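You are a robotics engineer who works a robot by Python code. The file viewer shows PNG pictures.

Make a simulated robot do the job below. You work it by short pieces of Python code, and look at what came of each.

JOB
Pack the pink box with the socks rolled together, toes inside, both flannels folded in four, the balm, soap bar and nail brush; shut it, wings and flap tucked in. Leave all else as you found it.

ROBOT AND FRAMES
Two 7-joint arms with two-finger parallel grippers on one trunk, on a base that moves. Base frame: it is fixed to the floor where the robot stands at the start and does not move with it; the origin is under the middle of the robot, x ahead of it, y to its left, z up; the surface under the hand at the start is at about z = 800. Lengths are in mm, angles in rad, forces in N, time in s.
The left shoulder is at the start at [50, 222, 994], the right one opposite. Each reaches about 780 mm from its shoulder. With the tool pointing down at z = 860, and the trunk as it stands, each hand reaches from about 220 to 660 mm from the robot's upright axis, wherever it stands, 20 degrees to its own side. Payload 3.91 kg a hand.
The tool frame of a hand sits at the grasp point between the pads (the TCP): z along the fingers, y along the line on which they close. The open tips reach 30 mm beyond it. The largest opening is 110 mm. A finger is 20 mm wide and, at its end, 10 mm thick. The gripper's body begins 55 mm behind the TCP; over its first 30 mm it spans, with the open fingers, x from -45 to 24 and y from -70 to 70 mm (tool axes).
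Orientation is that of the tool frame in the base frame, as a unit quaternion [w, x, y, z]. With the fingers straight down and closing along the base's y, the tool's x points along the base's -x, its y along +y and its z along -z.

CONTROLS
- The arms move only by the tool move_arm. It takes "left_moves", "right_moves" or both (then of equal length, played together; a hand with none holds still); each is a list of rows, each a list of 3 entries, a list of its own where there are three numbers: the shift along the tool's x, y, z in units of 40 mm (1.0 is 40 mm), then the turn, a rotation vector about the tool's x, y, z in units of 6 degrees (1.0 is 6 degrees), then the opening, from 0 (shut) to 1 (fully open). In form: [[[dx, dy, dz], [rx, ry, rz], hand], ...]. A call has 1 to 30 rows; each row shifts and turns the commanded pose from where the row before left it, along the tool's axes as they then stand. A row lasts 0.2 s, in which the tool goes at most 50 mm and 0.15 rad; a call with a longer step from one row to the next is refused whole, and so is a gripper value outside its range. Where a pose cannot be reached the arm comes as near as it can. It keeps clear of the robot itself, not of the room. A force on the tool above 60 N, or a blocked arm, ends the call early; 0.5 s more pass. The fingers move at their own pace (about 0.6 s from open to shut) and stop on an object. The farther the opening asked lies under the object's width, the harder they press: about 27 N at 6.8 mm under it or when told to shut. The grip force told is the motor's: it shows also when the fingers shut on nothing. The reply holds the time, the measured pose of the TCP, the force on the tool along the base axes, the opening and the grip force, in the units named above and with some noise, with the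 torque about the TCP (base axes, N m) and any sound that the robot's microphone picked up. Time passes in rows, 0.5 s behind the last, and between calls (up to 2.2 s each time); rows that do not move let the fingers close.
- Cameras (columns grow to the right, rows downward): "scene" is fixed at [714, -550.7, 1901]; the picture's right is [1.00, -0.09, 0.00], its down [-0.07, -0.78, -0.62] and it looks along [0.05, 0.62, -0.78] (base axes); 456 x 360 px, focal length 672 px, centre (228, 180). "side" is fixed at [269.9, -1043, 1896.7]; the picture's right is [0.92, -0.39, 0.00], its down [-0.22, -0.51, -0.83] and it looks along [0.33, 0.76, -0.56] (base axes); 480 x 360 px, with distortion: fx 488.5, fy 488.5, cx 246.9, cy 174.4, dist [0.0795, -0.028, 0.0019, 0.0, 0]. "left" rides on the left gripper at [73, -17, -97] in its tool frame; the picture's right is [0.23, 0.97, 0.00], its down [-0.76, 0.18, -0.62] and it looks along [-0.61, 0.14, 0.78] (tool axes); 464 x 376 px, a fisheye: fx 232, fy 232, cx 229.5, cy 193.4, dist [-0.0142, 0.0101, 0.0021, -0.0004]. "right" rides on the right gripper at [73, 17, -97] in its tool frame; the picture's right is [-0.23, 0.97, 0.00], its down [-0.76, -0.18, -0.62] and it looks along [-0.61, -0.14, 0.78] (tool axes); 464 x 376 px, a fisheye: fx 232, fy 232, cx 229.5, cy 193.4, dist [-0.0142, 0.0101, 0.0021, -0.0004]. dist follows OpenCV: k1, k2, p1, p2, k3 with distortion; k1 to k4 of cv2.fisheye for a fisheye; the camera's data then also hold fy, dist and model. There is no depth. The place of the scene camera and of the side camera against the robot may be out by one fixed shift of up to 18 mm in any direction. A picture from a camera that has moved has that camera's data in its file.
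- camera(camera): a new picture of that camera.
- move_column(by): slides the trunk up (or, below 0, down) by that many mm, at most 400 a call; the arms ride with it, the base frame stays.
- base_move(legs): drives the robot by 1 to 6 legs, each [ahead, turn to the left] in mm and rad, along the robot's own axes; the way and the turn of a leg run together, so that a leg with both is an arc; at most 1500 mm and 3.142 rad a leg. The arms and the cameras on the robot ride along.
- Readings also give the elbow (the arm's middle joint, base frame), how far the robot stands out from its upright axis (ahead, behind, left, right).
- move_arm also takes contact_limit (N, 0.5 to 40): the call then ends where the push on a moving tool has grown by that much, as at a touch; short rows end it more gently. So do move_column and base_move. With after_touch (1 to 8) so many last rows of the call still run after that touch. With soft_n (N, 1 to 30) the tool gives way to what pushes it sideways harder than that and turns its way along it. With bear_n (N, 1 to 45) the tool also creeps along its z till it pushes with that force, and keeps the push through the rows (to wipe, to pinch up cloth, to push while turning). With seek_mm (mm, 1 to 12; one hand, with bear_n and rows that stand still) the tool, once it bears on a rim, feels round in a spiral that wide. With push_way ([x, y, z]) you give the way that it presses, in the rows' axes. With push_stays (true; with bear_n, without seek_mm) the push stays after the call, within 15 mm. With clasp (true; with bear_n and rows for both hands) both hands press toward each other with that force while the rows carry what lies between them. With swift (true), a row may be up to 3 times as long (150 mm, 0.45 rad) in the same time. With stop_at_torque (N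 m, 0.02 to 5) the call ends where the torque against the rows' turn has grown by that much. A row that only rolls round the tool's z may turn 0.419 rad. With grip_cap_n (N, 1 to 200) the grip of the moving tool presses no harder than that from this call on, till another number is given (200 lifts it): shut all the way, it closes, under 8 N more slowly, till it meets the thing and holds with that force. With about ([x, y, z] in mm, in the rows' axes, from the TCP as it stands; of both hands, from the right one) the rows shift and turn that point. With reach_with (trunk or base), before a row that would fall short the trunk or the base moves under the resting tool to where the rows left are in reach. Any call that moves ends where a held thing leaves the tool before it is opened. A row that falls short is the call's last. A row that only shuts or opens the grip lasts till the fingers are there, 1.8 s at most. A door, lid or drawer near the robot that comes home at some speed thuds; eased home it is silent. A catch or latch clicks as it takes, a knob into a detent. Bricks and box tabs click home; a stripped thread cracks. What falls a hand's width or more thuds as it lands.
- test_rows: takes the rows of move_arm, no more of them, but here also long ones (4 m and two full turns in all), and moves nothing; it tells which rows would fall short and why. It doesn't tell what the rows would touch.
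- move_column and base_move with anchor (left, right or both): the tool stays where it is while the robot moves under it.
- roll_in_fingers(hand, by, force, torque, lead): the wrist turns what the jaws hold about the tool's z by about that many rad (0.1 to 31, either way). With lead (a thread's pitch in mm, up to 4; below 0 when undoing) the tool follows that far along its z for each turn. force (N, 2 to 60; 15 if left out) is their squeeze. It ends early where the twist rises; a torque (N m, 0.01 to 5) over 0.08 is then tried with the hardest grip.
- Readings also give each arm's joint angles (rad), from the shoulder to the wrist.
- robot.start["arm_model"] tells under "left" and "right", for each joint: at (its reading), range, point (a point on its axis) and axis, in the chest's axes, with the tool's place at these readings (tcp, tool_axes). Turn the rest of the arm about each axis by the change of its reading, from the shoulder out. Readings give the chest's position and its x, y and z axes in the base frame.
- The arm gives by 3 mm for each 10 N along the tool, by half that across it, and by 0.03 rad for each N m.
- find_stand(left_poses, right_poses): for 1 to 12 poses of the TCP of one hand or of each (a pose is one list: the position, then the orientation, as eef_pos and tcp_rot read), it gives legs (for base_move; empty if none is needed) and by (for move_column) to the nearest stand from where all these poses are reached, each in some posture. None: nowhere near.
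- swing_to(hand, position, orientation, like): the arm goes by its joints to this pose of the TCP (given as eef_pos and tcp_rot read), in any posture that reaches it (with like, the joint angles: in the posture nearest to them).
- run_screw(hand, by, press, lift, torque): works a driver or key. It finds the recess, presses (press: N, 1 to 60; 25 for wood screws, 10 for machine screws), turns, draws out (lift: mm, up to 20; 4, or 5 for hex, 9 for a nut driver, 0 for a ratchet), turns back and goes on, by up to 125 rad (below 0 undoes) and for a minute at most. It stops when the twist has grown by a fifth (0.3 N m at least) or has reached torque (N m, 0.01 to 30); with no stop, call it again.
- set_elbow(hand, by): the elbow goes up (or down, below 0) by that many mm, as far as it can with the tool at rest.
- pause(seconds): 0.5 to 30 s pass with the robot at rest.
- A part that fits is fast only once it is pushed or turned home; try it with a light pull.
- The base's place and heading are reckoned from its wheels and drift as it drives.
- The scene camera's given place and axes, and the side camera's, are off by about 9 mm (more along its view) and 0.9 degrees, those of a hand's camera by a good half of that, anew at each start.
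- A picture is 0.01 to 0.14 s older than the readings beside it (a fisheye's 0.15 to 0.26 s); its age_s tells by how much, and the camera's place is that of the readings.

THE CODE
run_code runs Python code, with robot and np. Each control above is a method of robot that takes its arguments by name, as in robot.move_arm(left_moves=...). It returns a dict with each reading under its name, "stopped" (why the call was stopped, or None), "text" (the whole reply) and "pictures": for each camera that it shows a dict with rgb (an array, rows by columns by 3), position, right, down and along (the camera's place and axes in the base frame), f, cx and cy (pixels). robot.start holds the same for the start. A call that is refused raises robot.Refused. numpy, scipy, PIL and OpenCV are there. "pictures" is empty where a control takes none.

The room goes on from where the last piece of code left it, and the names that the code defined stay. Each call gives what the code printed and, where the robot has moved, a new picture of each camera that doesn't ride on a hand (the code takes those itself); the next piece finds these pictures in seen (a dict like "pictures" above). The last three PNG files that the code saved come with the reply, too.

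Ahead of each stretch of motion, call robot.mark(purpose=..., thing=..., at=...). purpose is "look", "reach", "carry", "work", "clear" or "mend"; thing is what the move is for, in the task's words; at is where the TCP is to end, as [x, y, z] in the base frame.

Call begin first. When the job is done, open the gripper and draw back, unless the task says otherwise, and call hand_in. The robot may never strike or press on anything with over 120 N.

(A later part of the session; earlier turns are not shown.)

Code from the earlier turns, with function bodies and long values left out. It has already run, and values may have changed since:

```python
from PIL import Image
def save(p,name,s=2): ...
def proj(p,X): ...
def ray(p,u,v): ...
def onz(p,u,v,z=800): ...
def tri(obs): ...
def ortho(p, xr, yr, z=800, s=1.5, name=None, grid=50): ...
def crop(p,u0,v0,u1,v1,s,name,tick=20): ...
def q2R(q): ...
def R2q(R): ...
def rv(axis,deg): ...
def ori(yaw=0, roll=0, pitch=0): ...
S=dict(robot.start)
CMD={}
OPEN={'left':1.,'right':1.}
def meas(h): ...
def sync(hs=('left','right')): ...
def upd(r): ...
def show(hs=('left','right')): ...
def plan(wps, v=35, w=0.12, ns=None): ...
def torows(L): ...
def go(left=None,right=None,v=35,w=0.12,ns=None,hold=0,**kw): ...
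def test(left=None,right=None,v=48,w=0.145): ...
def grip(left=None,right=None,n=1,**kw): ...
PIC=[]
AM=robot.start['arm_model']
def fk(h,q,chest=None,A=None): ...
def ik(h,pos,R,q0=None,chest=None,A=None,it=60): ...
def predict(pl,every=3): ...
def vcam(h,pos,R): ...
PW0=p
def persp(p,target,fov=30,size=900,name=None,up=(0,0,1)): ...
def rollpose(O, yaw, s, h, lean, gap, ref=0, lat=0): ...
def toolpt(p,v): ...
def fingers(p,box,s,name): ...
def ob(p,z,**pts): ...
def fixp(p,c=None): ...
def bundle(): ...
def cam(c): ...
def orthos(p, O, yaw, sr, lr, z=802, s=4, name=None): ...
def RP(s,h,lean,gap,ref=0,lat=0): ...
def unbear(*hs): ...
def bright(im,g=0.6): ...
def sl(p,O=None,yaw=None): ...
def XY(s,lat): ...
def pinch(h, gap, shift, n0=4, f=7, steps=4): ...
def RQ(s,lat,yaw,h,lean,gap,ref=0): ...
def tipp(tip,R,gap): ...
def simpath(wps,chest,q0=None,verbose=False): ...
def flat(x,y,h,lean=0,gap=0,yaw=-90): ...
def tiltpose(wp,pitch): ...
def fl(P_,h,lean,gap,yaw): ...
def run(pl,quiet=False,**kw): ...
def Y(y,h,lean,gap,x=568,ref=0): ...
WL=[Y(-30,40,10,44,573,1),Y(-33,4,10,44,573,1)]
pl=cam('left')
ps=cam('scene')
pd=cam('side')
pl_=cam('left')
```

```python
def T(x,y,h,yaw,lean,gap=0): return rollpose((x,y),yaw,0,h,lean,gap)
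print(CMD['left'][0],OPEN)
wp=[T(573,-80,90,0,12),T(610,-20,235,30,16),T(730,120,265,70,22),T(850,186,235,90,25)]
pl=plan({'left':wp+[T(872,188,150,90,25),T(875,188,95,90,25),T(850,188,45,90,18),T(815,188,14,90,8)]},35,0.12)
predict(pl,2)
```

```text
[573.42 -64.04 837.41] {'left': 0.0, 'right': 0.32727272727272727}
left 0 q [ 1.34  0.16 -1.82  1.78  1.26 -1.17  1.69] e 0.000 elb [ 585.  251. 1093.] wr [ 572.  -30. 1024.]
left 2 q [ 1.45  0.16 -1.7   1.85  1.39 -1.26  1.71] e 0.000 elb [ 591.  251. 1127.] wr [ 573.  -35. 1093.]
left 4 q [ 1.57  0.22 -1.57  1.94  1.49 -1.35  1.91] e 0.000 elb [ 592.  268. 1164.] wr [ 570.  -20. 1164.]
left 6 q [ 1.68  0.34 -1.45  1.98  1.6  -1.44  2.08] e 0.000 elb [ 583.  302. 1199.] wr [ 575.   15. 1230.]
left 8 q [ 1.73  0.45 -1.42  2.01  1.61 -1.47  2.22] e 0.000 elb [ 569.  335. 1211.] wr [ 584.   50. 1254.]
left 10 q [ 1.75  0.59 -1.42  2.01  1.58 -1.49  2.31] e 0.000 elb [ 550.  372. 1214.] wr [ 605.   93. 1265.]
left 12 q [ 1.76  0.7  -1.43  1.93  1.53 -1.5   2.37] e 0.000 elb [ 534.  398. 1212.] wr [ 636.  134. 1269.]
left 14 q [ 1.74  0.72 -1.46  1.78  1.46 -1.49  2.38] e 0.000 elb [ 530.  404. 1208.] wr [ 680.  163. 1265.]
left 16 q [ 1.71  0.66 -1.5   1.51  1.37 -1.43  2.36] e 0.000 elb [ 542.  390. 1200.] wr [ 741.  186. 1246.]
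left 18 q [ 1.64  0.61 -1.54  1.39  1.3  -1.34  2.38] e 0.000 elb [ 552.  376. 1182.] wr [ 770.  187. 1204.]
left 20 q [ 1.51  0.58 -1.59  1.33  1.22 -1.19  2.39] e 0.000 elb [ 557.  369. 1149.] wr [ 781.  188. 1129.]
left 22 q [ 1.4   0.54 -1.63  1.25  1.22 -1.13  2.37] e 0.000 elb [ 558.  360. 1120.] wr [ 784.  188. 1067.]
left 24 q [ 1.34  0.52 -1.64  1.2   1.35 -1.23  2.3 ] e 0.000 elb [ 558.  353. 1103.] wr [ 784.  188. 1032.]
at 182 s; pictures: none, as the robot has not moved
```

```python
def elbowq(h,dz,q=None,chest=None,A=None):
    q=np.array(S[h+'_joint angles'] if q is None else q,float)
    p0,R0,pts,axs=fk(h,q,chest,A); z0=pts[3][2]; lo,hi=np.array(AM[h]['range']).T
    for i in range(400):
        p,Rt,pts,axs=fk(h,q,chest,A)
        rem=z0+dz-pts[3][2]
        if abs(rem)<2: break
        J=np.r_[np.cross(axs,p-pts).T/300,axs.T]; n=np.linalg.svd(J)[2][-1]
        g=(fk(h,q+1e-3*n,chest,A)[2][3][2]-pts[3][2])/1e-3
        if abs(g)<8: break
        qn=q+n*np.clip(rem/g,-0.03,0.03)
        if (qn<lo+.03).any() or (qn>hi-.03).any(): break
        q=ik(h,p0,R0,qn,chest,A)[0]
    return q,fk(h,q,chest,A)[2][3]
def predq(h,L,q,every=3,chest=None,A=None,verbose=True):
    E=[];Q=[];W=0
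    for i,(p,R,o) in enumerate(L):
        q,e,pts=ik(h,p,R,q,chest,A); E.append(pts[3]);Q.append(q);W=max(W,e)
        if verbose and (i%every==0 or i==len(L)-1): print(h,i,'q',q,'e %.3f'%e,'elb',pts[3].round(),'wr',pts[5].round())
    E=np.array(E);Q=np.array(Q)
    print('  worst %.3f'%W,'elb min',E.min(0).round(),'max',E.max(0).round(),'qmin',Q.min(0),'qmax',Q.max(0))
    return q
for dz in (-40,-80,-120,-160):
    q,e=elbowq('left',dz); print(dz,q,e)
    predq('left',pl['left'],q,verbose=False)
```

```text
-40 [ 1.19  0.19 -1.66  1.79  1.16 -1.32  1.63] [ 571.66  258.43 1054.35]
  worst 0.000 elb min [ 540.  254. 1053.] max [ 589.  396. 1167.] qmin [ 1.19  0.17 -1.66  1.2   1.03 -1.68  1.63] qmax [ 1.55  0.68 -1.19  2.02  1.51 -1.25  2.37]
-80 [ 1.03  0.19 -1.49  1.79  1.05 -1.47  1.56] [ 551.93  258.65 1014.35]
  worst 0.000 elb min [ 540.  248. 1013.] max [ 584.  376. 1121.] qmin [ 1.03  0.15 -1.5   1.2   0.86 -1.88  1.56] qmax [ 1.36  0.6  -0.93  2.02  1.38 -1.37  2.32]
-120 [ 0.86  0.16 -1.32  1.79  0.91 -1.62  1.46] [524.83 250.79 974.5 ]
  worst 0.001 elb min [524. 230. 974.] max [ 578.  361. 1102.] qmin [ 0.85  0.08 -1.32  1.2   0.77 -1.99  1.46] qmax [ 1.28  0.53 -0.8   2.02  1.28 -1.43  2.28]
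-160 [ 0.67  0.09 -1.13  1.79  0.73 -1.77  1.32] [488.3  231.83 936.29]
  worst 0.001 elb min [488. 204. 936.] max [ 578.  361. 1102.] qmin [ 0.67 -0.01 -1.13  1.2   0.73 -1.99  1.31] qmax [ 1.28  0.53 -0.8   2.02  1.28 -1.43  2.28]
at 182 s; pictures: none, as the robot has not moved
```

```python
wp=[T(580,-85,90,0,12),T(640,-85,225,20,10),T(770,20,250,55,12),T(860,150,240,85,18),T(872,188,190,90,22)]
pl=plan({'left':wp+[T(876,188,95,90,22),T(850,188,45,90,16),T(815,188,14,90,8)]},35,0.12)
for dz in (0,-60,-90,-120):
    q,e=elbowq('left',dz); print(dz,q,e)
    predq('left',pl['left'],q,verbose=(dz==-90),every=2)
```

```text
0 [ 1.35  0.16 -1.81  1.79  1.26 -1.18  1.69] [ 585.32  251.37 1094.34]
  worst 0.000 elb min [ 560.  235. 1093.] max [ 594.  362. 1218.] qmin [ 1.34  0.11 -1.82  1.19  1.26 -1.54  1.69] qmax [ 1.75  0.55 -1.47  1.82  1.66 -1.14  2.35]
-60 [ 1.11  0.19 -1.58  1.79  1.1  -1.4   1.6 ] [ 562.61  259.43 1034.35]
  worst 0.000 elb min [ 546.  221. 1033.] max [ 595.  355. 1165.] qmin [ 1.11  0.06 -1.58  1.19  1.04 -1.76  1.6 ] qmax [ 1.54  0.52 -1.18  1.82  1.44 -1.32  2.26]
-90 [ 1.    0.19 -1.46  1.79  1.02 -1.5   1.54] [ 546.98  257.85 1006.09]
left 0 q [ 0.99  0.18 -1.46  1.78  1.01 -1.49  1.54] e 0.000 elb [ 546.  257. 1005.] wr [ 572.  -30. 1024.]
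left 2 q [ 1.09  0.13 -1.36  1.82  1.13 -1.6   1.58] e 0.000 elb [ 563.  243. 1031.] wr [ 578.  -39. 1091.]
left 4 q [ 1.21  0.08 -1.23  1.8   1.24 -1.74  1.72] e 0.000 elb [ 578.  229. 1066.] wr [ 589.  -43. 1164.]
left 6 q [ 1.35  0.03 -1.12  1.67  1.32 -1.85  1.82] e 0.000 elb [ 589.  213. 1107.] wr [ 616.  -47. 1230.]
left 8 q [ 1.4   0.03 -1.08  1.55  1.3  -1.87  1.9 ] e 0.000 elb [ 592.  213. 1124.] wr [ 648.  -40. 1251.]
left 10 q [ 1.43  0.11 -1.05  1.46  1.27 -1.87  1.95] e 0.000 elb [ 593.  239. 1133.] wr [ 691.    0. 1262.]
left 12 q [ 1.45  0.2  -1.03  1.36  1.22 -1.85  1.99] e 0.000 elb [ 591.  264. 1138.] wr [ 733.   47. 1265.]
left 14 q [ 1.45  0.28 -1.02  1.28  1.15 -1.8   2.04] e 0.000 elb [ 587.  289. 1140.] wr [ 765.   97. 1261.]
left 16 q [ 1.44  0.36 -1.01  1.2   1.08 -1.74  2.11] e 0.000 elb [ 581.  310. 1139.] wr [ 790.  146. 1252.]
left 18 q [ 1.35  0.47 -1.02  1.26  1.   -1.62  2.18] e 0.000 elb [ 566.  342. 1114.] wr [ 791.  187. 1207.]
left 20 q [ 1.23  0.48 -1.05  1.25  0.93 -1.49  2.2 ] e 0.000 elb [ 557.  344. 1083.] wr [ 793.  188. 1139.]
left 22 q [ 1.13  0.46 -1.09  1.19  0.91 -1.4   2.19] e 0.000 elb [ 549.  339. 1057.] wr [ 795.  188. 1075.]
left 24 q [ 1.05  0.47 -1.1   1.2   0.99 -1.47  2.19] e 0.000 elb [ 539.  341. 1037.] wr [ 784.  188. 1032.]
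  worst 0.000 elb min [ 539.  208. 1005.] max [ 593.  345. 1140.] qmin [ 0.99  0.01 -1.46  1.19  0.9  -1.87  1.54] qmax [ 1.45  0.48 -1.01  1.82  1.32 -1.4   2.2 ]
-120 [ 0.86  0.16 -1.32  1.79  0.91 -1.62  1.46] [524.83 250.79 974.5 ]
  worst 0.001 elb min [524. 191. 974.] max [ 590.  330. 1118.] qmin [ 0.85 -0.05 -1.32  1.19  0.76 -1.99  1.46] qmax [ 1.36  0.42 -0.83  1.82  1.18 -1.48  2.13]
at 182 s; pictures: none, as the robot has not moved
```

```python
ch=np.array(S['chest position'])
CM=dict(CMD)
for up in (70,):
  for back in (0,30,50):
    c2=ch+[-back,0,up]
    CMD['left']=(CM['left'][0]+[-back,0,up],CM['left'][1])
    wp=[T(640,-85,225,20,10),T(770,20,245,55,12),T(860,150,235,85,18),T(872,186,190,90,22)]
    pl=plan({'left':wp+[T(876,186,95,90,22),T(850,186,45,90,16),T(815,186,14,90,8)]},35,0.12)
    for dz in (0,-90,-130,-160):
        q,e=elbowq('left',dz,chest=c2); print(up,back,dz,e.round())
        predq('left',pl['left'],q,verbose=False,every=2,chest=c2)
CMD['left']=CM['left']
```

```text
70 0 0 [ 585.  251. 1164.]
  worst 0.000 elb min [ 559.  238. 1141.] max [ 595.  360. 1249.] qmin [ 1.23  0.12 -1.82  1.03  1.21 -1.43  1.69] qmax [ 1.62  0.54 -1.55  1.79  1.53 -1.02  2.36]
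70 0 -90 [ 547.  258. 1076.]
  worst 0.000 elb min [ 533.  219. 1075.] max [ 584.  342. 1168.] qmin [ 0.96  0.05 -1.46  1.03  0.83 -1.76  1.54] qmax [ 1.3   0.47 -1.03  1.79  1.2  -1.25  2.21]
70 0 -130 [ 517.  247. 1035.]
  worst 0.000 elb min [ 516.  195. 1034.] max [ 574.  317. 1132.] qmin [ 0.81 -0.04 -1.28  1.03  0.62 -1.94  1.42] qmax [ 1.16  0.37 -0.74  1.79  1.   -1.35  2.09]
70 0 -160 [ 488.  232. 1006.]
  worst 0.001 elb min [ 488.  186. 1006.] max [ 570.  307. 1123.] qmin [ 0.67 -0.07 -1.13  1.03  0.55 -1.99  1.31] qmax [ 1.13  0.33 -0.66  1.79  0.93 -1.38  2.04]
70 30 0 [ 555.  251. 1164.]
  worst 0.000 elb min [ 539.  233. 1137.] max [ 565.  332. 1249.] qmin [ 1.23  0.1  -1.82  0.78  1.26 -1.42  1.69] qmax [ 1.62  0.44 -1.56  1.78  1.55 -1.    2.24]
70 30 -90 [ 517.  258. 1076.]
  worst 0.000 elb min [ 516.  216. 1075.] max [ 557.  318. 1181.] qmin [ 0.99  0.04 -1.46  0.78  0.87 -1.73  1.54] qmax [ 1.35  0.39 -1.05  1.78  1.21 -1.19  2.12]
70 30 -130 [ 487.  247. 1035.]
  worst 0.000 elb min [ 486.  194. 1034.] max [ 550.  298. 1153.] qmin [ 0.81 -0.04 -1.28  0.78  0.65 -1.89  1.42] qmax [ 1.24  0.3  -0.78  1.78  1.01 -1.27  2.02]
70 30 -160 [ 458.  232. 1006.]
  worst 0.001 elb min [ 458.  176. 1006.] max [ 547.  281. 1138.] qmin [ 0.67 -0.11 -1.13  0.78  0.5  -1.99  1.31] qmax [ 1.18  0.24 -0.61  1.78  0.86 -1.31  1.95]
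70 50 0 [ 535.  251. 1164.]
  worst 0.000 elb min [ 525.  226. 1134.] max [ 545.  311. 1249.] qmin [ 1.23  0.08 -1.82  0.53  1.26 -1.41  1.69] qmax [ 1.62  0.37 -1.56  1.78  1.56 -0.99  2.14]
70 50 -90 [ 497.  258. 1076.]
  worst 0.000 elb min [ 496.  211. 1075.] max [ 540.  300. 1192.] qmin [ 0.99  0.02 -1.46  0.53  0.91 -1.71  1.54] qmax [ 1.39  0.32 -1.07  1.78  1.21 -1.13  2.04]
70 50 -130 [ 467.  247. 1035.]
  worst 0.000 elb min [ 466.  190. 1034.] max [ 536.  283. 1169.] qmin [ 0.81 -0.05 -1.28  0.53  0.67 -1.87  1.42] qmax [ 1.3   0.25 -0.8   1.78  1.01 -1.18  1.96]
70 50 -160 [ 438.  232. 1006.]
  worst 0.000 elb min [ 438.  167. 1006.] max [ 533.  265. 1154.] qmin [ 0.67 -0.14 -1.13  0.53  0.48 -1.98  1.31] qmax [ 1.24  0.18 -0.59  1.78  0.82 -1.22  1.88]
at 182 s; pictures: none, as the robot has not moved
```

```python
robot.mark(purpose='carry',thing='folded beige flannel',at=[805,186,845])
r=robot.set_elbow(hand='left',by=-130); upd(r); show(['left'])
r=robot.move_column(by=70); upd(r); sync(); show()
wp=[T(640,-85,225,20,10),T(770,20,248,55,12),T(855,150,240,85,18),T(868,186,205,90,22)]
pl=plan({'left':wp},35,0.12); predq('left',pl['left'],np.array(S['left_joint angles']),verbose=False)
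run(pl)
save(cam('left'),'l.png',2)
```

```text
left p [573.  -64.1 841. ] err [-0.42 -0.06  3.59] 0.3deg F [1.1, 0.4, 7.2] gap 12.0 gF 24.6 
   q [ 0.84  0.15 -1.3   1.79  0.9  -1.63  1.45] elb [522.0, 250.0, 971.0]
t 183.1 stopped None out [370.0, 290.0, 300.0, 580.0] chest [246.3, 1.0, 1165.6] {}
left p [573.1 -63.6 907.6] err [0. 0. 0.] 0.0deg F [-1.2, 1.7, 0.1] gap 10.8 gF 21.3 
   q [ 0.82  0.15 -1.29  1.78  0.88 -1.64  1.44] elb [519.0, 248.0, 1038.0]
right p [ 559.5 -419.2 1029.9] err [0. 0. 0.] 0.0deg F [1.4, 0.4, 0.4] gap 35.2 gF 0.1 
   q [ 1.82  1.66 -1.86  2.09 -1.61  1.55 -2.54] elb [289.0, -520.0, 1228.0]
t 184.6 stopped None out [370.0, 290.0, 300.0, 580.0] chest [246.8, 0.7, 1235.6] {}
  worst 0.000 elb min [ 519.  197. 1038.] max [ 575.  323. 1135.] qmin [ 0.82 -0.03 -1.29  1.28  0.71 -1.92  1.43] qmax [ 1.17  0.39 -0.76  1.79  1.02 -1.63  2.11]
Traceback (most recent call last):
  File "code94", line 7, in <module>
    run(pl)
    ~~~^^^^
  File "code82", line 9, in run
    if ym>max(ELB_MAX,y0+2): raise RuntimeError('left elbow would go to y=%.0f'%ym)
                             ^^^^^^^^^^^^^^^^^^^^^^^^^^^^^^^^^^^^^^^^^^^^^^^^^^^^^^
RuntimeError: left elbow would go to y=323
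at 185 s; pictures: scene, side
```

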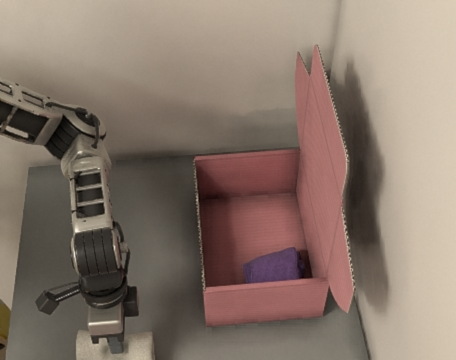

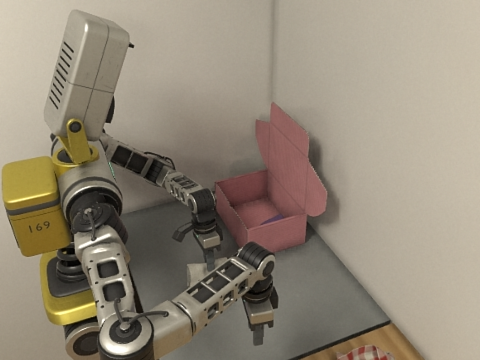

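```python
wp=[T(640,-85,225,20,10),T(770,20,248,55,12),T(855,150,240,85,16),T(868,184,205,90,19)]
pl=plan({'left':wp},35,0.12); predq('left',pl['left'],np.array(S['left_joint angles']),verbose=False)
run(pl)
save(cam('left'),'l.png',2)
ps=cam('scene'); crop(ps,170,30,400,340,3,'s.png')
pd=cam('side'); crop(pd,190,80,350,270,5,'d.png')
```

```text
worst 0.000 elb min [ 519.  197. 1038.] max [ 575.  315. 1139.] qmin [ 0.82 -0.03 -1.29  1.23  0.73 -1.92  1.43] qmax [ 1.18  0.36 -0.77  1.79  1.02 -1.64  2.09]
left p [ 857.7  185.2 1034.3] err [-0.53  1.2   0.93] 0.3deg F [-1.4, 0.7, 1.5] gap 9.6 gF 18.4 
   q [ 1.24  0.46 -1.04  1.23  0.96 -1.54  2.2 ] elb [560.0, 340.0, 1155.0]
t 188.4 stopped None out [650.0, 290.0, 410.0, 580.0] chest [246.6, 0.7, 1234.6] {"left joints allow a turn about the tool's z of": [5.236, -1.571]}
at 189 s; pictures: scene, side, l.png, s.png, d.png
```

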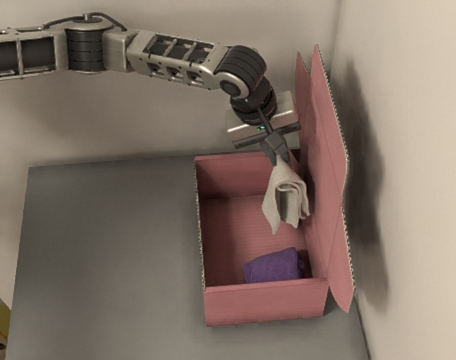

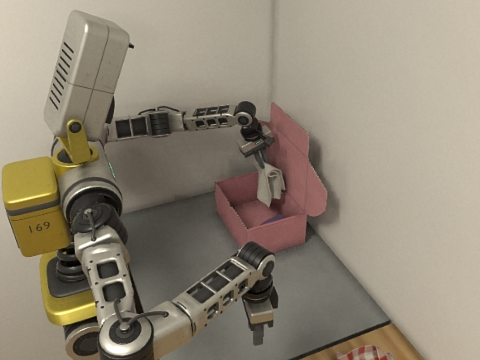

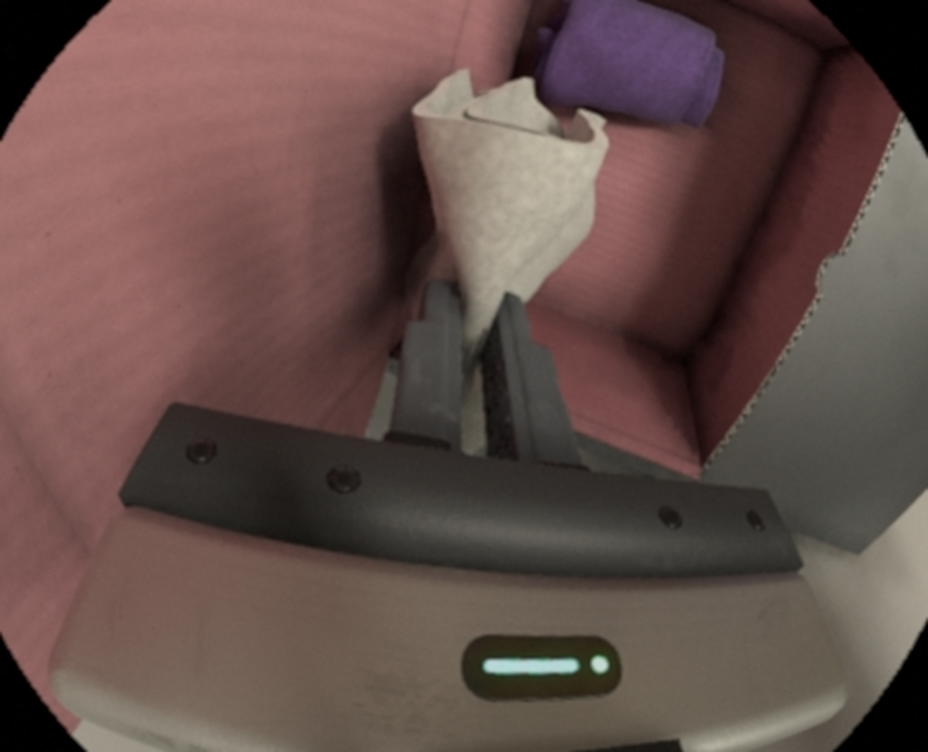

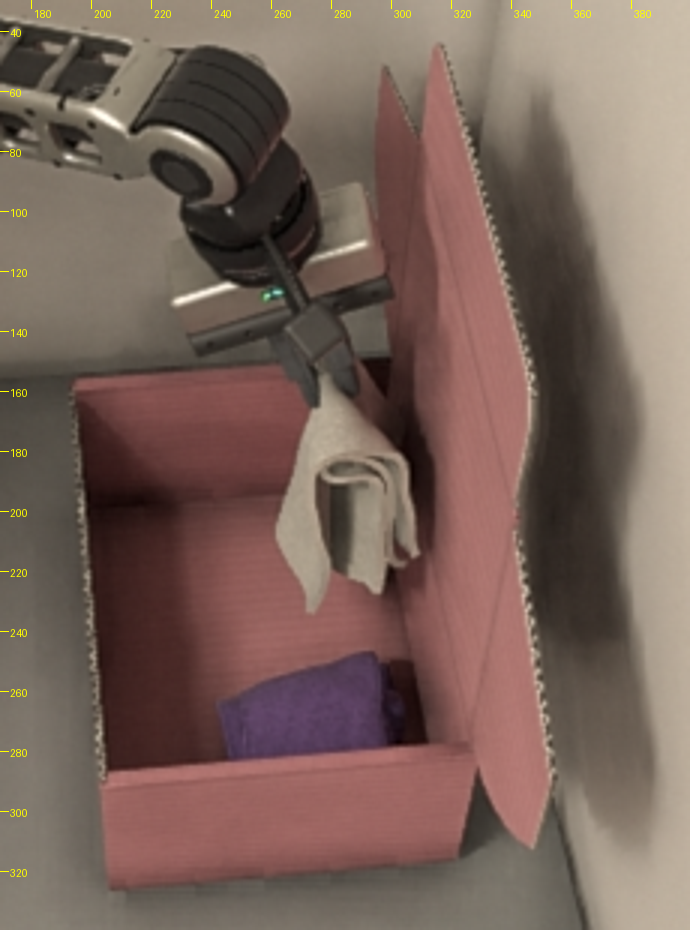

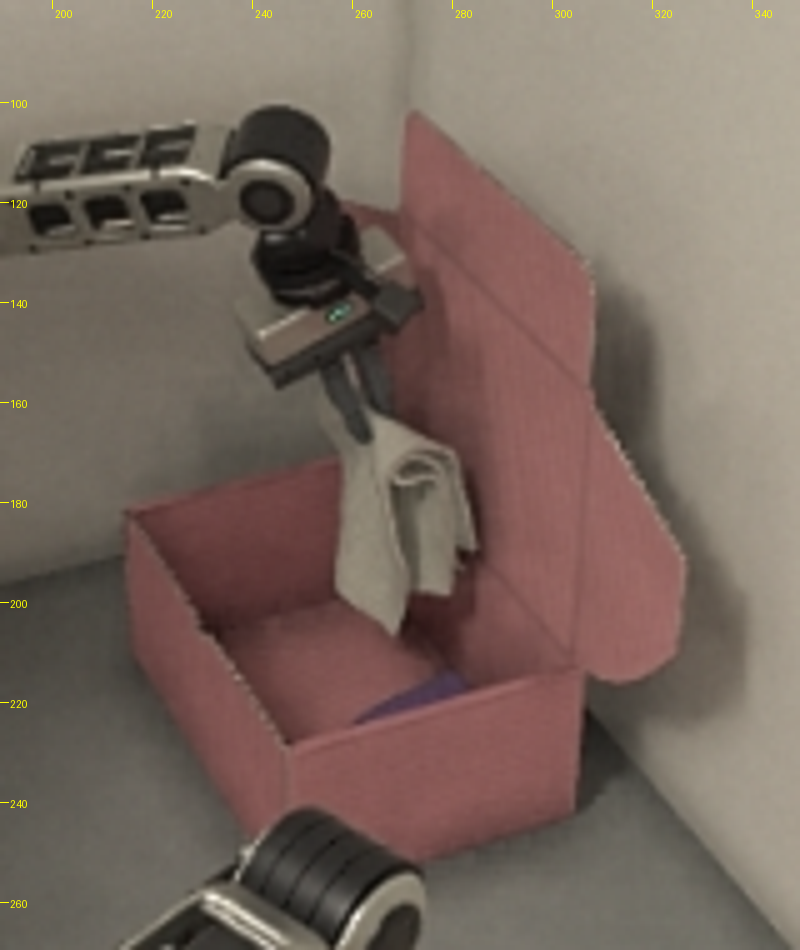

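```python
r=robot.set_elbow(hand='left',by=-90); upd(r); show(['left'])
wp=[T(887,186,140,90,22),T(880,186,112,90,21),T(858,186,85,90,18),T(832,186,56,90,13)]
pl=plan({'left':wp},16,0.10); predq('left',pl['left'],np.array(S['left_joint angles']),verbose=False)
run(pl)
save(cam('left'),'l.png',2)
ps=cam('scene'); crop(ps,170,110,350,340,4,'s.png')
```

```text
left p [ 857.5  184.7 1034.2] err [-0.73  0.7   0.83] 0.3deg F [-3.0, -0.2, 0.1] gap 9.6 gF 18.0 
   q [ 0.95  0.1  -0.28  1.23  0.25 -1.81  1.81] elb [549.0, 247.0, 1078.0]
t 190.6 stopped None out [650.0, 290.0, 300.0, 580.0] chest [246.7, 1.0, 1235.8] {}
  worst 0.001 elb min [ 505.  246. 1023.] max [ 549.  248. 1078.] qmin [ 0.71  0.1  -0.31  1.11  0.22 -1.8   1.79] qmax [ 0.95  0.11 -0.28  1.23  0.25 -1.53  1.81]
left p [824.6 186.1 886. ] err [-0.65  0.1   0.77] 0.3deg F [-0.7, 0.2, 1.6] gap 9.6 gF 18.2 
   q [ 0.7   0.1  -0.29  1.15  0.22 -1.59  1.79] elb [503.0, 246.0, 1021.0]
t 193.3 stopped None out [620.0, 290.0, 300.0, 580.0] chest [246.6, 0.8, 1235.8] {"left joints allow a turn about the tool's z of": [5.236, -1.571]}
at 193 s; pictures: scene, side, l.png, s.png
```

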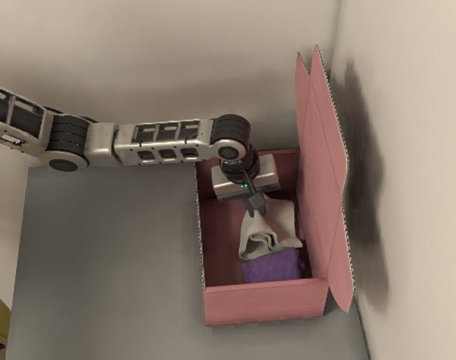

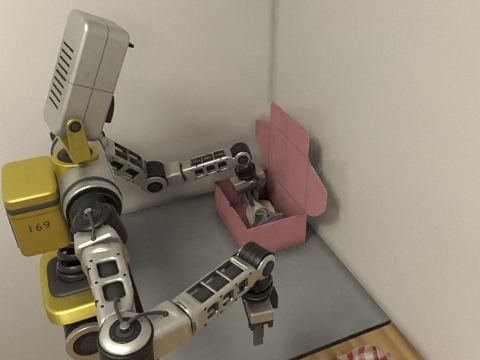

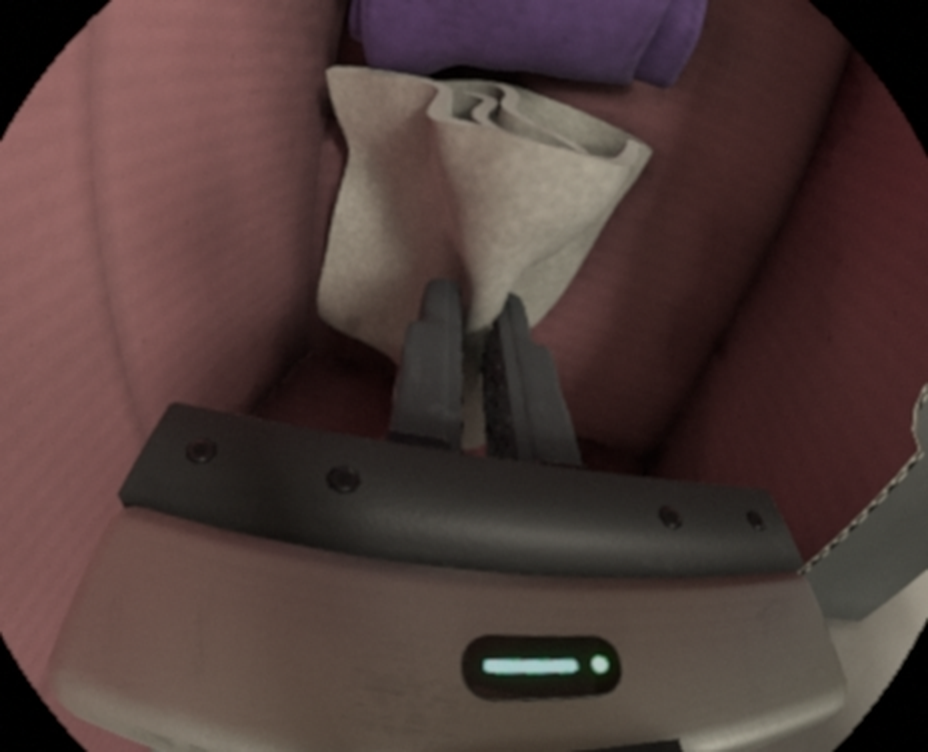

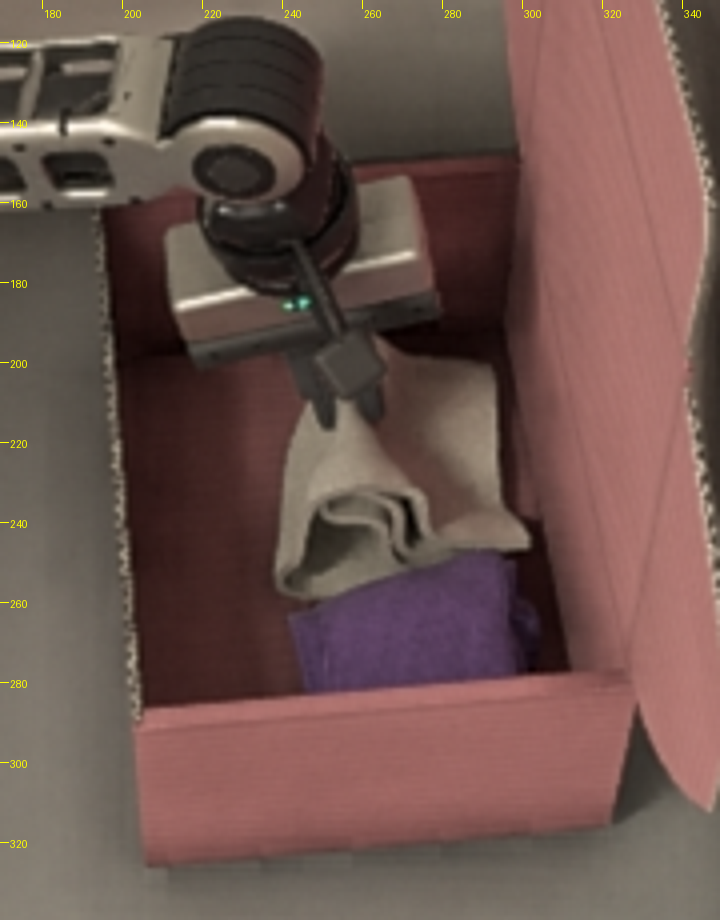

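```python
wp=[T(810,186,42,90,9),T(797,186,22,90,5)]
go(left=wp,v=14,w=0.08)
save(cam('left'),'l.png',2)
ps=cam('scene'); crop(ps,170,110,350,340,4,'s.png')
```

```text
left p [793.9 186.4 855.2] err [-0.49  0.4   3.31] 0.4deg F [-1.0, -0.5, 5.2] gap 9.6 gF 18.0 
   q [ 0.66  0.09 -0.28  1.12  0.22 -1.65  1.79] elb [495.0, 244.0, 1014.0]
t 194.4 stopped None out [600.0, 290.0, 300.0, 580.0] chest [246.3, 0.8, 1235.9] {"left joints allow a turn about the tool's z of": [5.236, -1.571]}
at 194 s; pictures: scene, side, l.png, s.png
```

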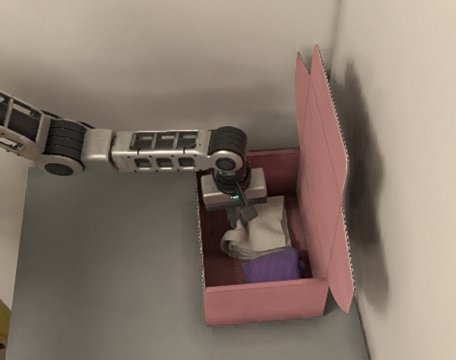

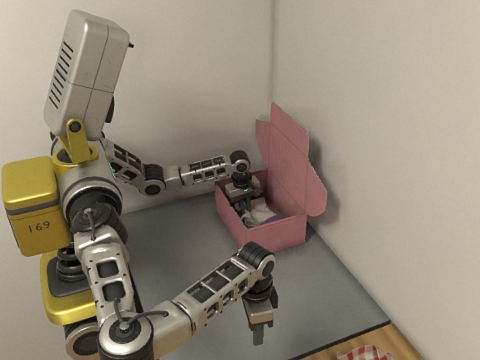

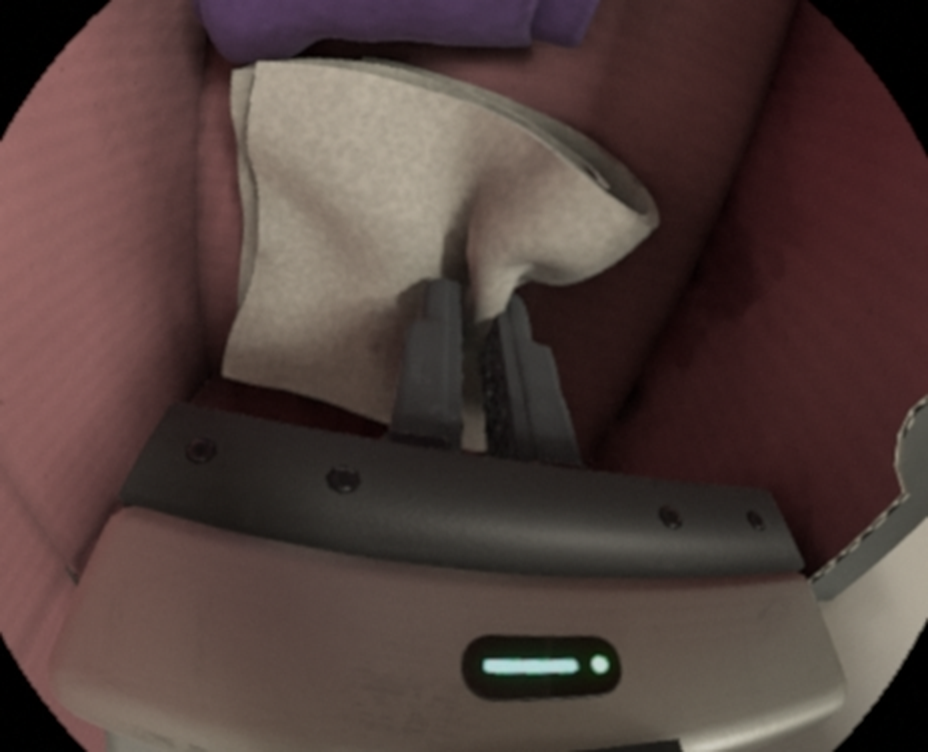

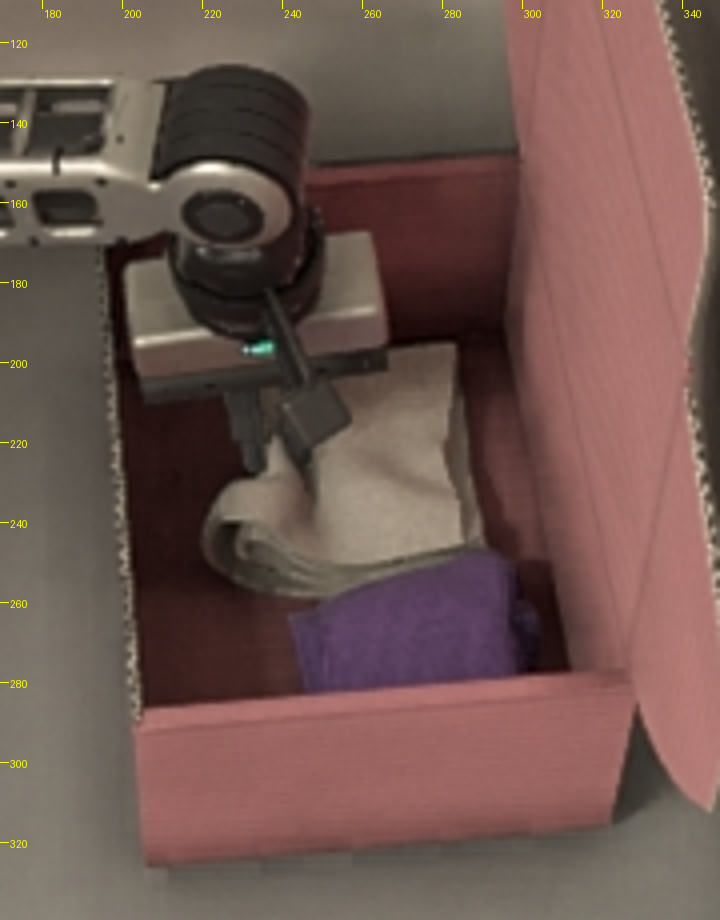

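```python
robot.mark(purpose='clear',thing='folded beige flannel',at=[780,150,1030])
go(left=[T(792,186,30,90,2,22),T(788,186,36,90,0,34)],ns=[2,2],hold=1)
go(left=[T(788,186,90,90,0,36),T(780,160,200,80,0,36)],v=35)
save(cam('left'),'l.png',2)
ps=cam('scene'); crop(ps,170,110,350,340,4,'s.png')
```

```text
left p [787.  186.5 866.6] err [-1.   0.5  0.6] 0.4deg F [0.1, 0.7, 0.5] gap 33.6 gF 0.0 
   q [ 0.71  0.08 -0.27  1.08  0.25 -1.75  1.78] elb [506.0, 241.0, 1024.0]
t 195.5 stopped None out [600.0, 290.0, 300.0, 580.0] chest [246.5, 0.9, 1235.8] {"left joints allow a turn about the tool's z of": [5.061, -1.571]}
left p [ 779.   160.9 1031.5] err [-1.   0.9  1.5] 0.4deg F [-0.9, 1.0, 1.0] gap 36.4 gF 0.0 
   q [ 1.07  0.33 -0.73  1.32  0.88 -2.01  2.03] elb [555.0, 305.0, 1111.0]
t 197.0 stopped None out [590.0, 290.0, 380.0, 580.0] chest [246.6, 1.0, 1235.3] {"left joints allow a turn about the tool's z of": [5.061, -0.873]}
at 197 s; pictures: scene, side, l.png, s.png
```

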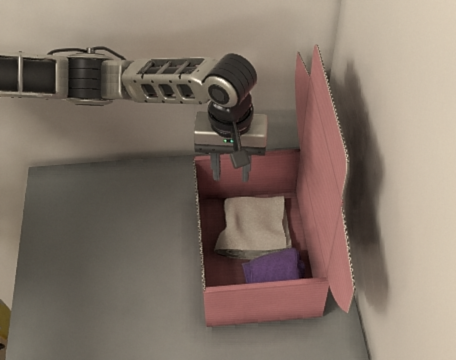

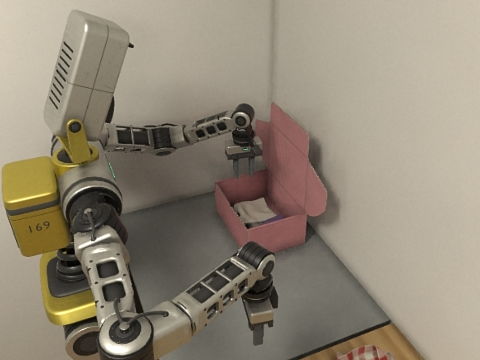

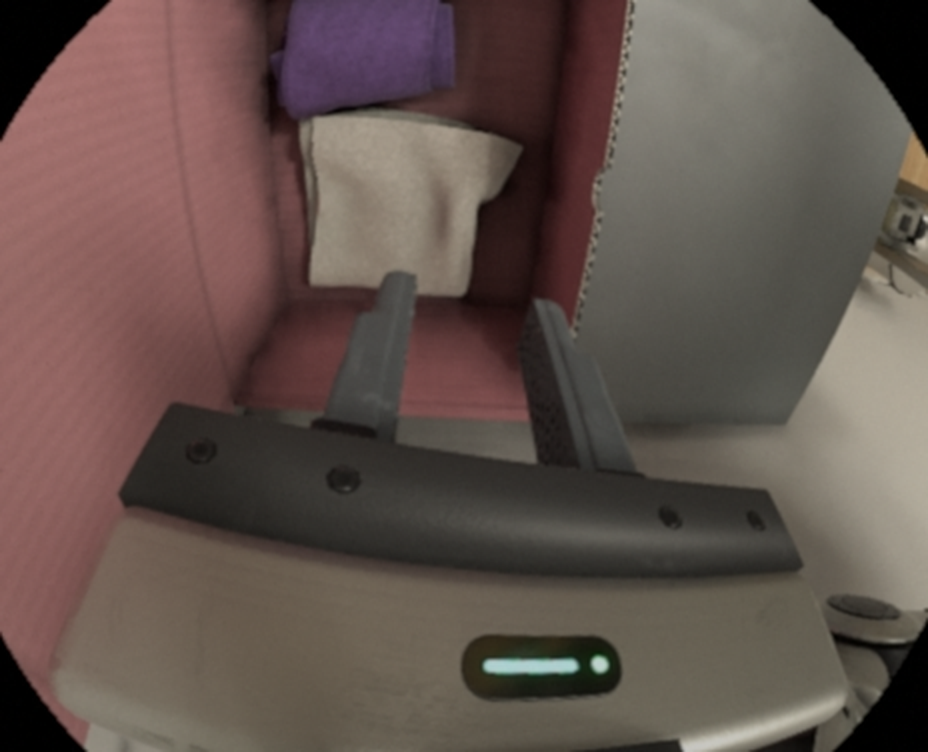

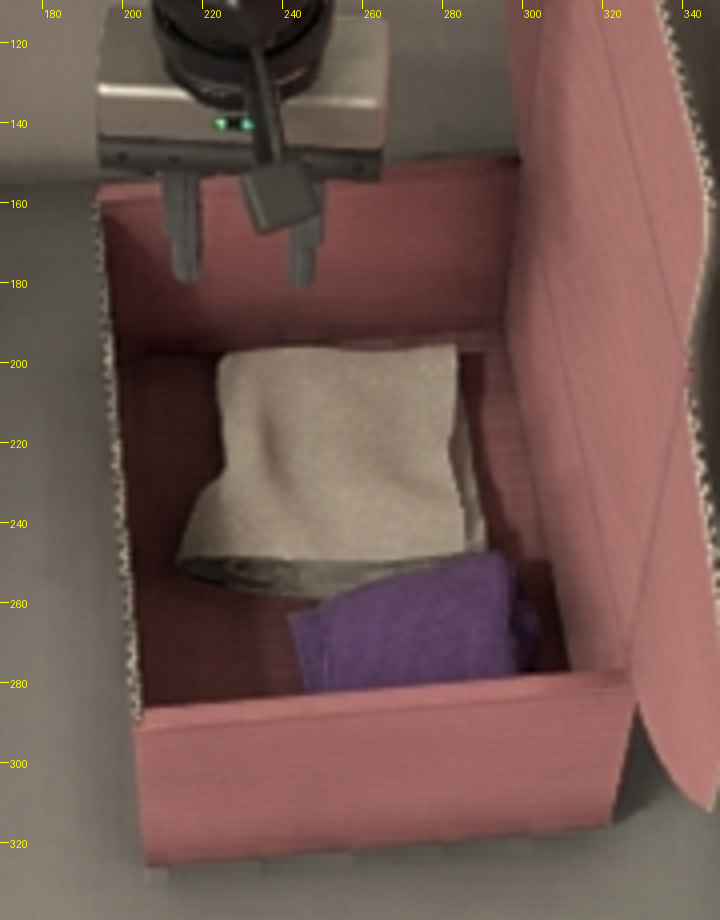

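```python
pl_=cam('left')
a=ortho(pl_,(700,940),(-20,300),z=820,s=2.5,grid=20)
b=ortho(ps,(700,940),(-20,300),z=820,s=2.5,grid=20)
im=Image.new('RGB',(a.width*2,a.height)); im.paste(a,(0,0)); im.paste(b,(a.width,0)); im.save('o.png')
pd=cam('side'); crop(pd,215,175,305,250,10,'d.png')
save(cam('right'),'r.png',2)
```

```text
at 197 s; pictures: o.png, d.png, r.png
```

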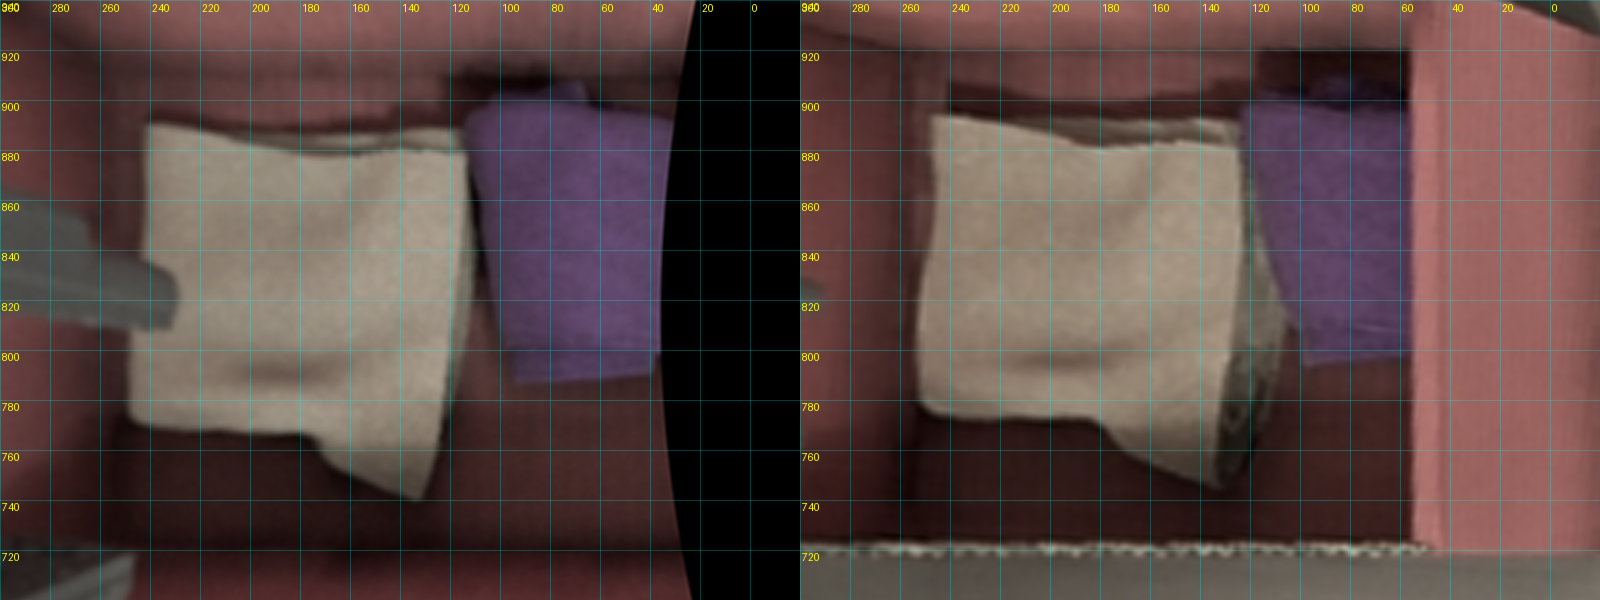

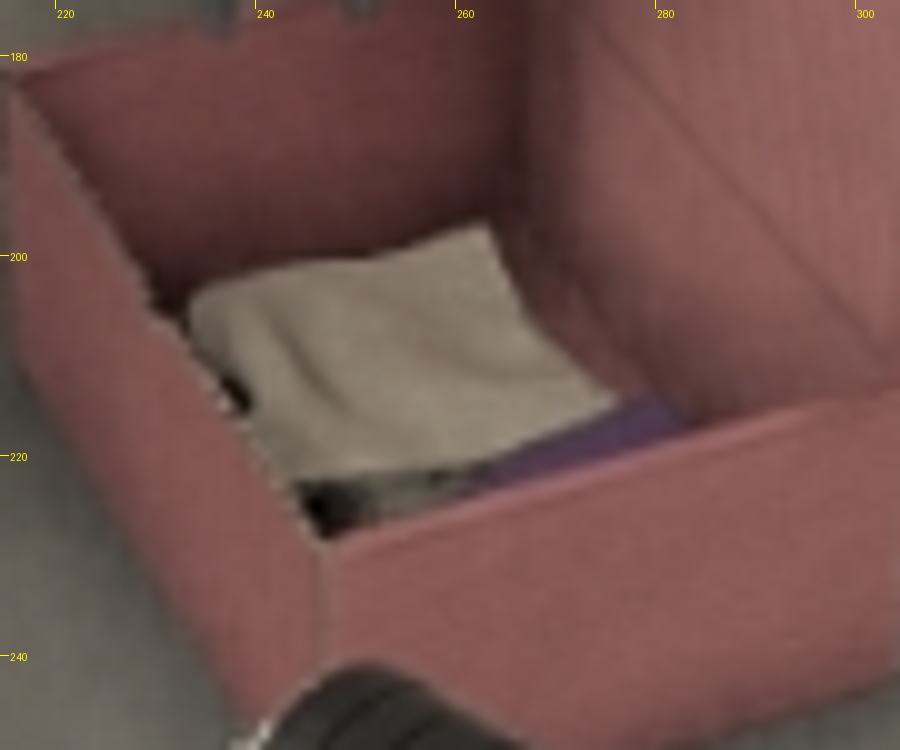

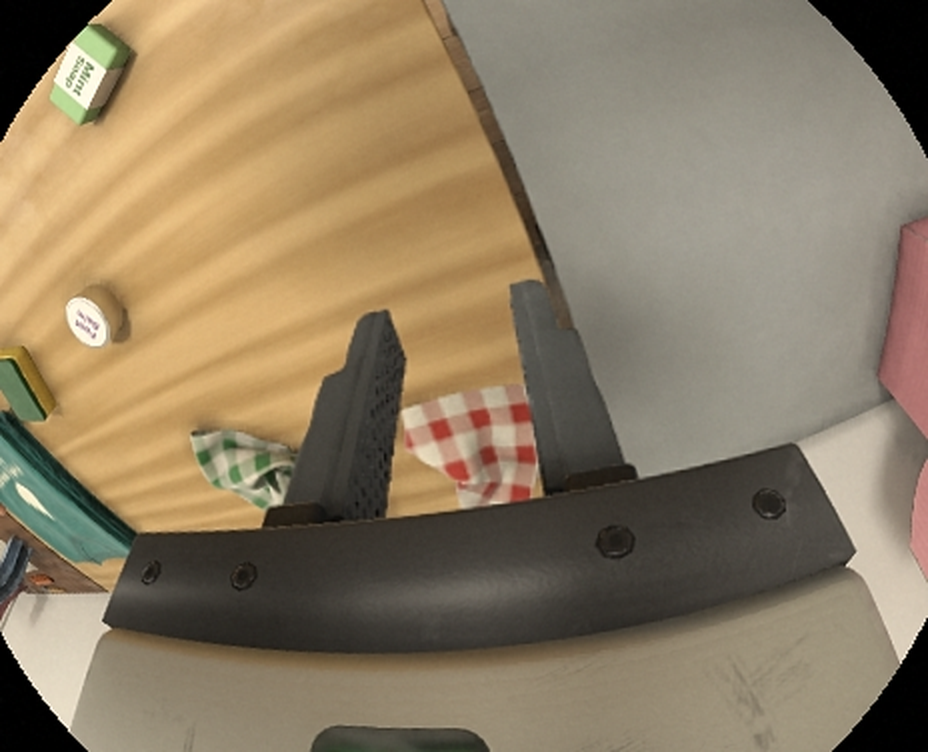

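```python
print(PW0['position'],PW0['along'],PW0['right'])
save(PW0,'w0.png',3)
pr=cam('right')
save(pr,'r.png',3)
print(len(PIC))
for i,p in enumerate(PIC):
    al=np.array(p['along'])
    if al[1]<-0.25 and p['rgb'].shape[1]==464: print(i,np.round(p['position']),al.round(2))
save(robot.start['pictures']['side'],'d0.png',2)
```

```text
[ 436.3 -287.2 1129.8] [ 0.52 -0.76 -0.39] [0.83 0.55 0.02]
117
0 [ 436. -287. 1130.] [ 0.52 -0.76 -0.39]
3 [ 513. -235.  997.] [ 0.43 -0.45 -0.78]
5 [ 502. -235.  979.] [ 0.43 -0.45 -0.79]
8 [ 405. -220.  936.] [ 0.43 -0.45 -0.78]
11 [ 388. -245.  988.] [ 0.43 -0.45 -0.78]
12 [ 386. -246.  987.] [ 0.44 -0.45 -0.78]
13 [ 392. -243.  928.] [ 0.45 -0.41 -0.79]
14 [ 474. -117.  893.] [ 0.15 -0.87 -0.46]
16 [ 442. -168.  979.] [ 0.36 -0.54 -0.76]
18 [ 482. -104.  887.] [ 0.14 -0.9  -0.41]
21 [ 445. -161.  985.] [ 0.43 -0.45 -0.78]
23 [ 447. -163.  933.] [ 0.44 -0.41 -0.8 ]
24 [ 414. -211.  954.] [ 0.46 -0.39 -0.79]
26 [493. -87. 902.] [ 0.16 -0.86 -0.48]
28 [ 445. -162.  992.] [ 0.43 -0.45 -0.78]
30 [ 429. -181.  935.] [ 0.48 -0.37 -0.8 ]
31 [513. -58. 914.] [ 0.18 -0.84 -0.52]
33 [529. -34. 897.] [ 0.14 -0.89 -0.43]
35 [ 468. -125.  993.] [ 0.47 -0.39 -0.79]
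37 [ 437. -174.  933.] [ 0.53 -0.28 -0.8 ]
39 [493. -42. 883.] [ 0.32 -0.87 -0.37]
43 [ 442. -165.  935.] [ 0.52 -0.32 -0.79]
44 [444. -68. 964.] [ 0.57 -0.45 -0.69]
46 [410.   6. 889.] [ 0.79 -0.49 -0.37]
48 [400.  26. 885.] [ 0.81 -0.45 -0.37]
53 [374.  85. 901.] [ 0.82 -0.39 -0.43]
59 [399. 100. 893.] [ 0.75 -0.55 -0.37]
72 [492. 132. 981.] [ 0.55 -0.28 -0.79]
73 [495. 150. 929.] [ 0.56 -0.25 -0.79]
75 [ 547. -200.  949.] [ 0.32 -0.54 -0.78]
77 [384. -53. 982.] [ 0.32 -0.54 -0.77]
78 [390. -57. 932.] [ 0.3  -0.57 -0.77]
80 [ 517.  -36. 1207.] [-0.12 -0.61 -0.79]
82 [713. -35. 992.] [-0.13 -0.61 -0.78]
83 [ 719. -244.  986.] [-0.14 -0.61 -0.78]
85 [547.  -2. 934.] [-0.01 -0.7  -0.72]
86 [ 530. -225.  939.] [-0.   -0.61 -0.8 ]
87 [ 519.   60. 1051.] [ 0.33 -0.53 -0.78]
115 [ 493. -387. 1125.] [ 0.57 -0.25 -0.78]
116 [ 493. -387. 1125.] [ 0.57 -0.25 -0.78]
at 197 s; pictures: w0.png, r.png, d0.png
```

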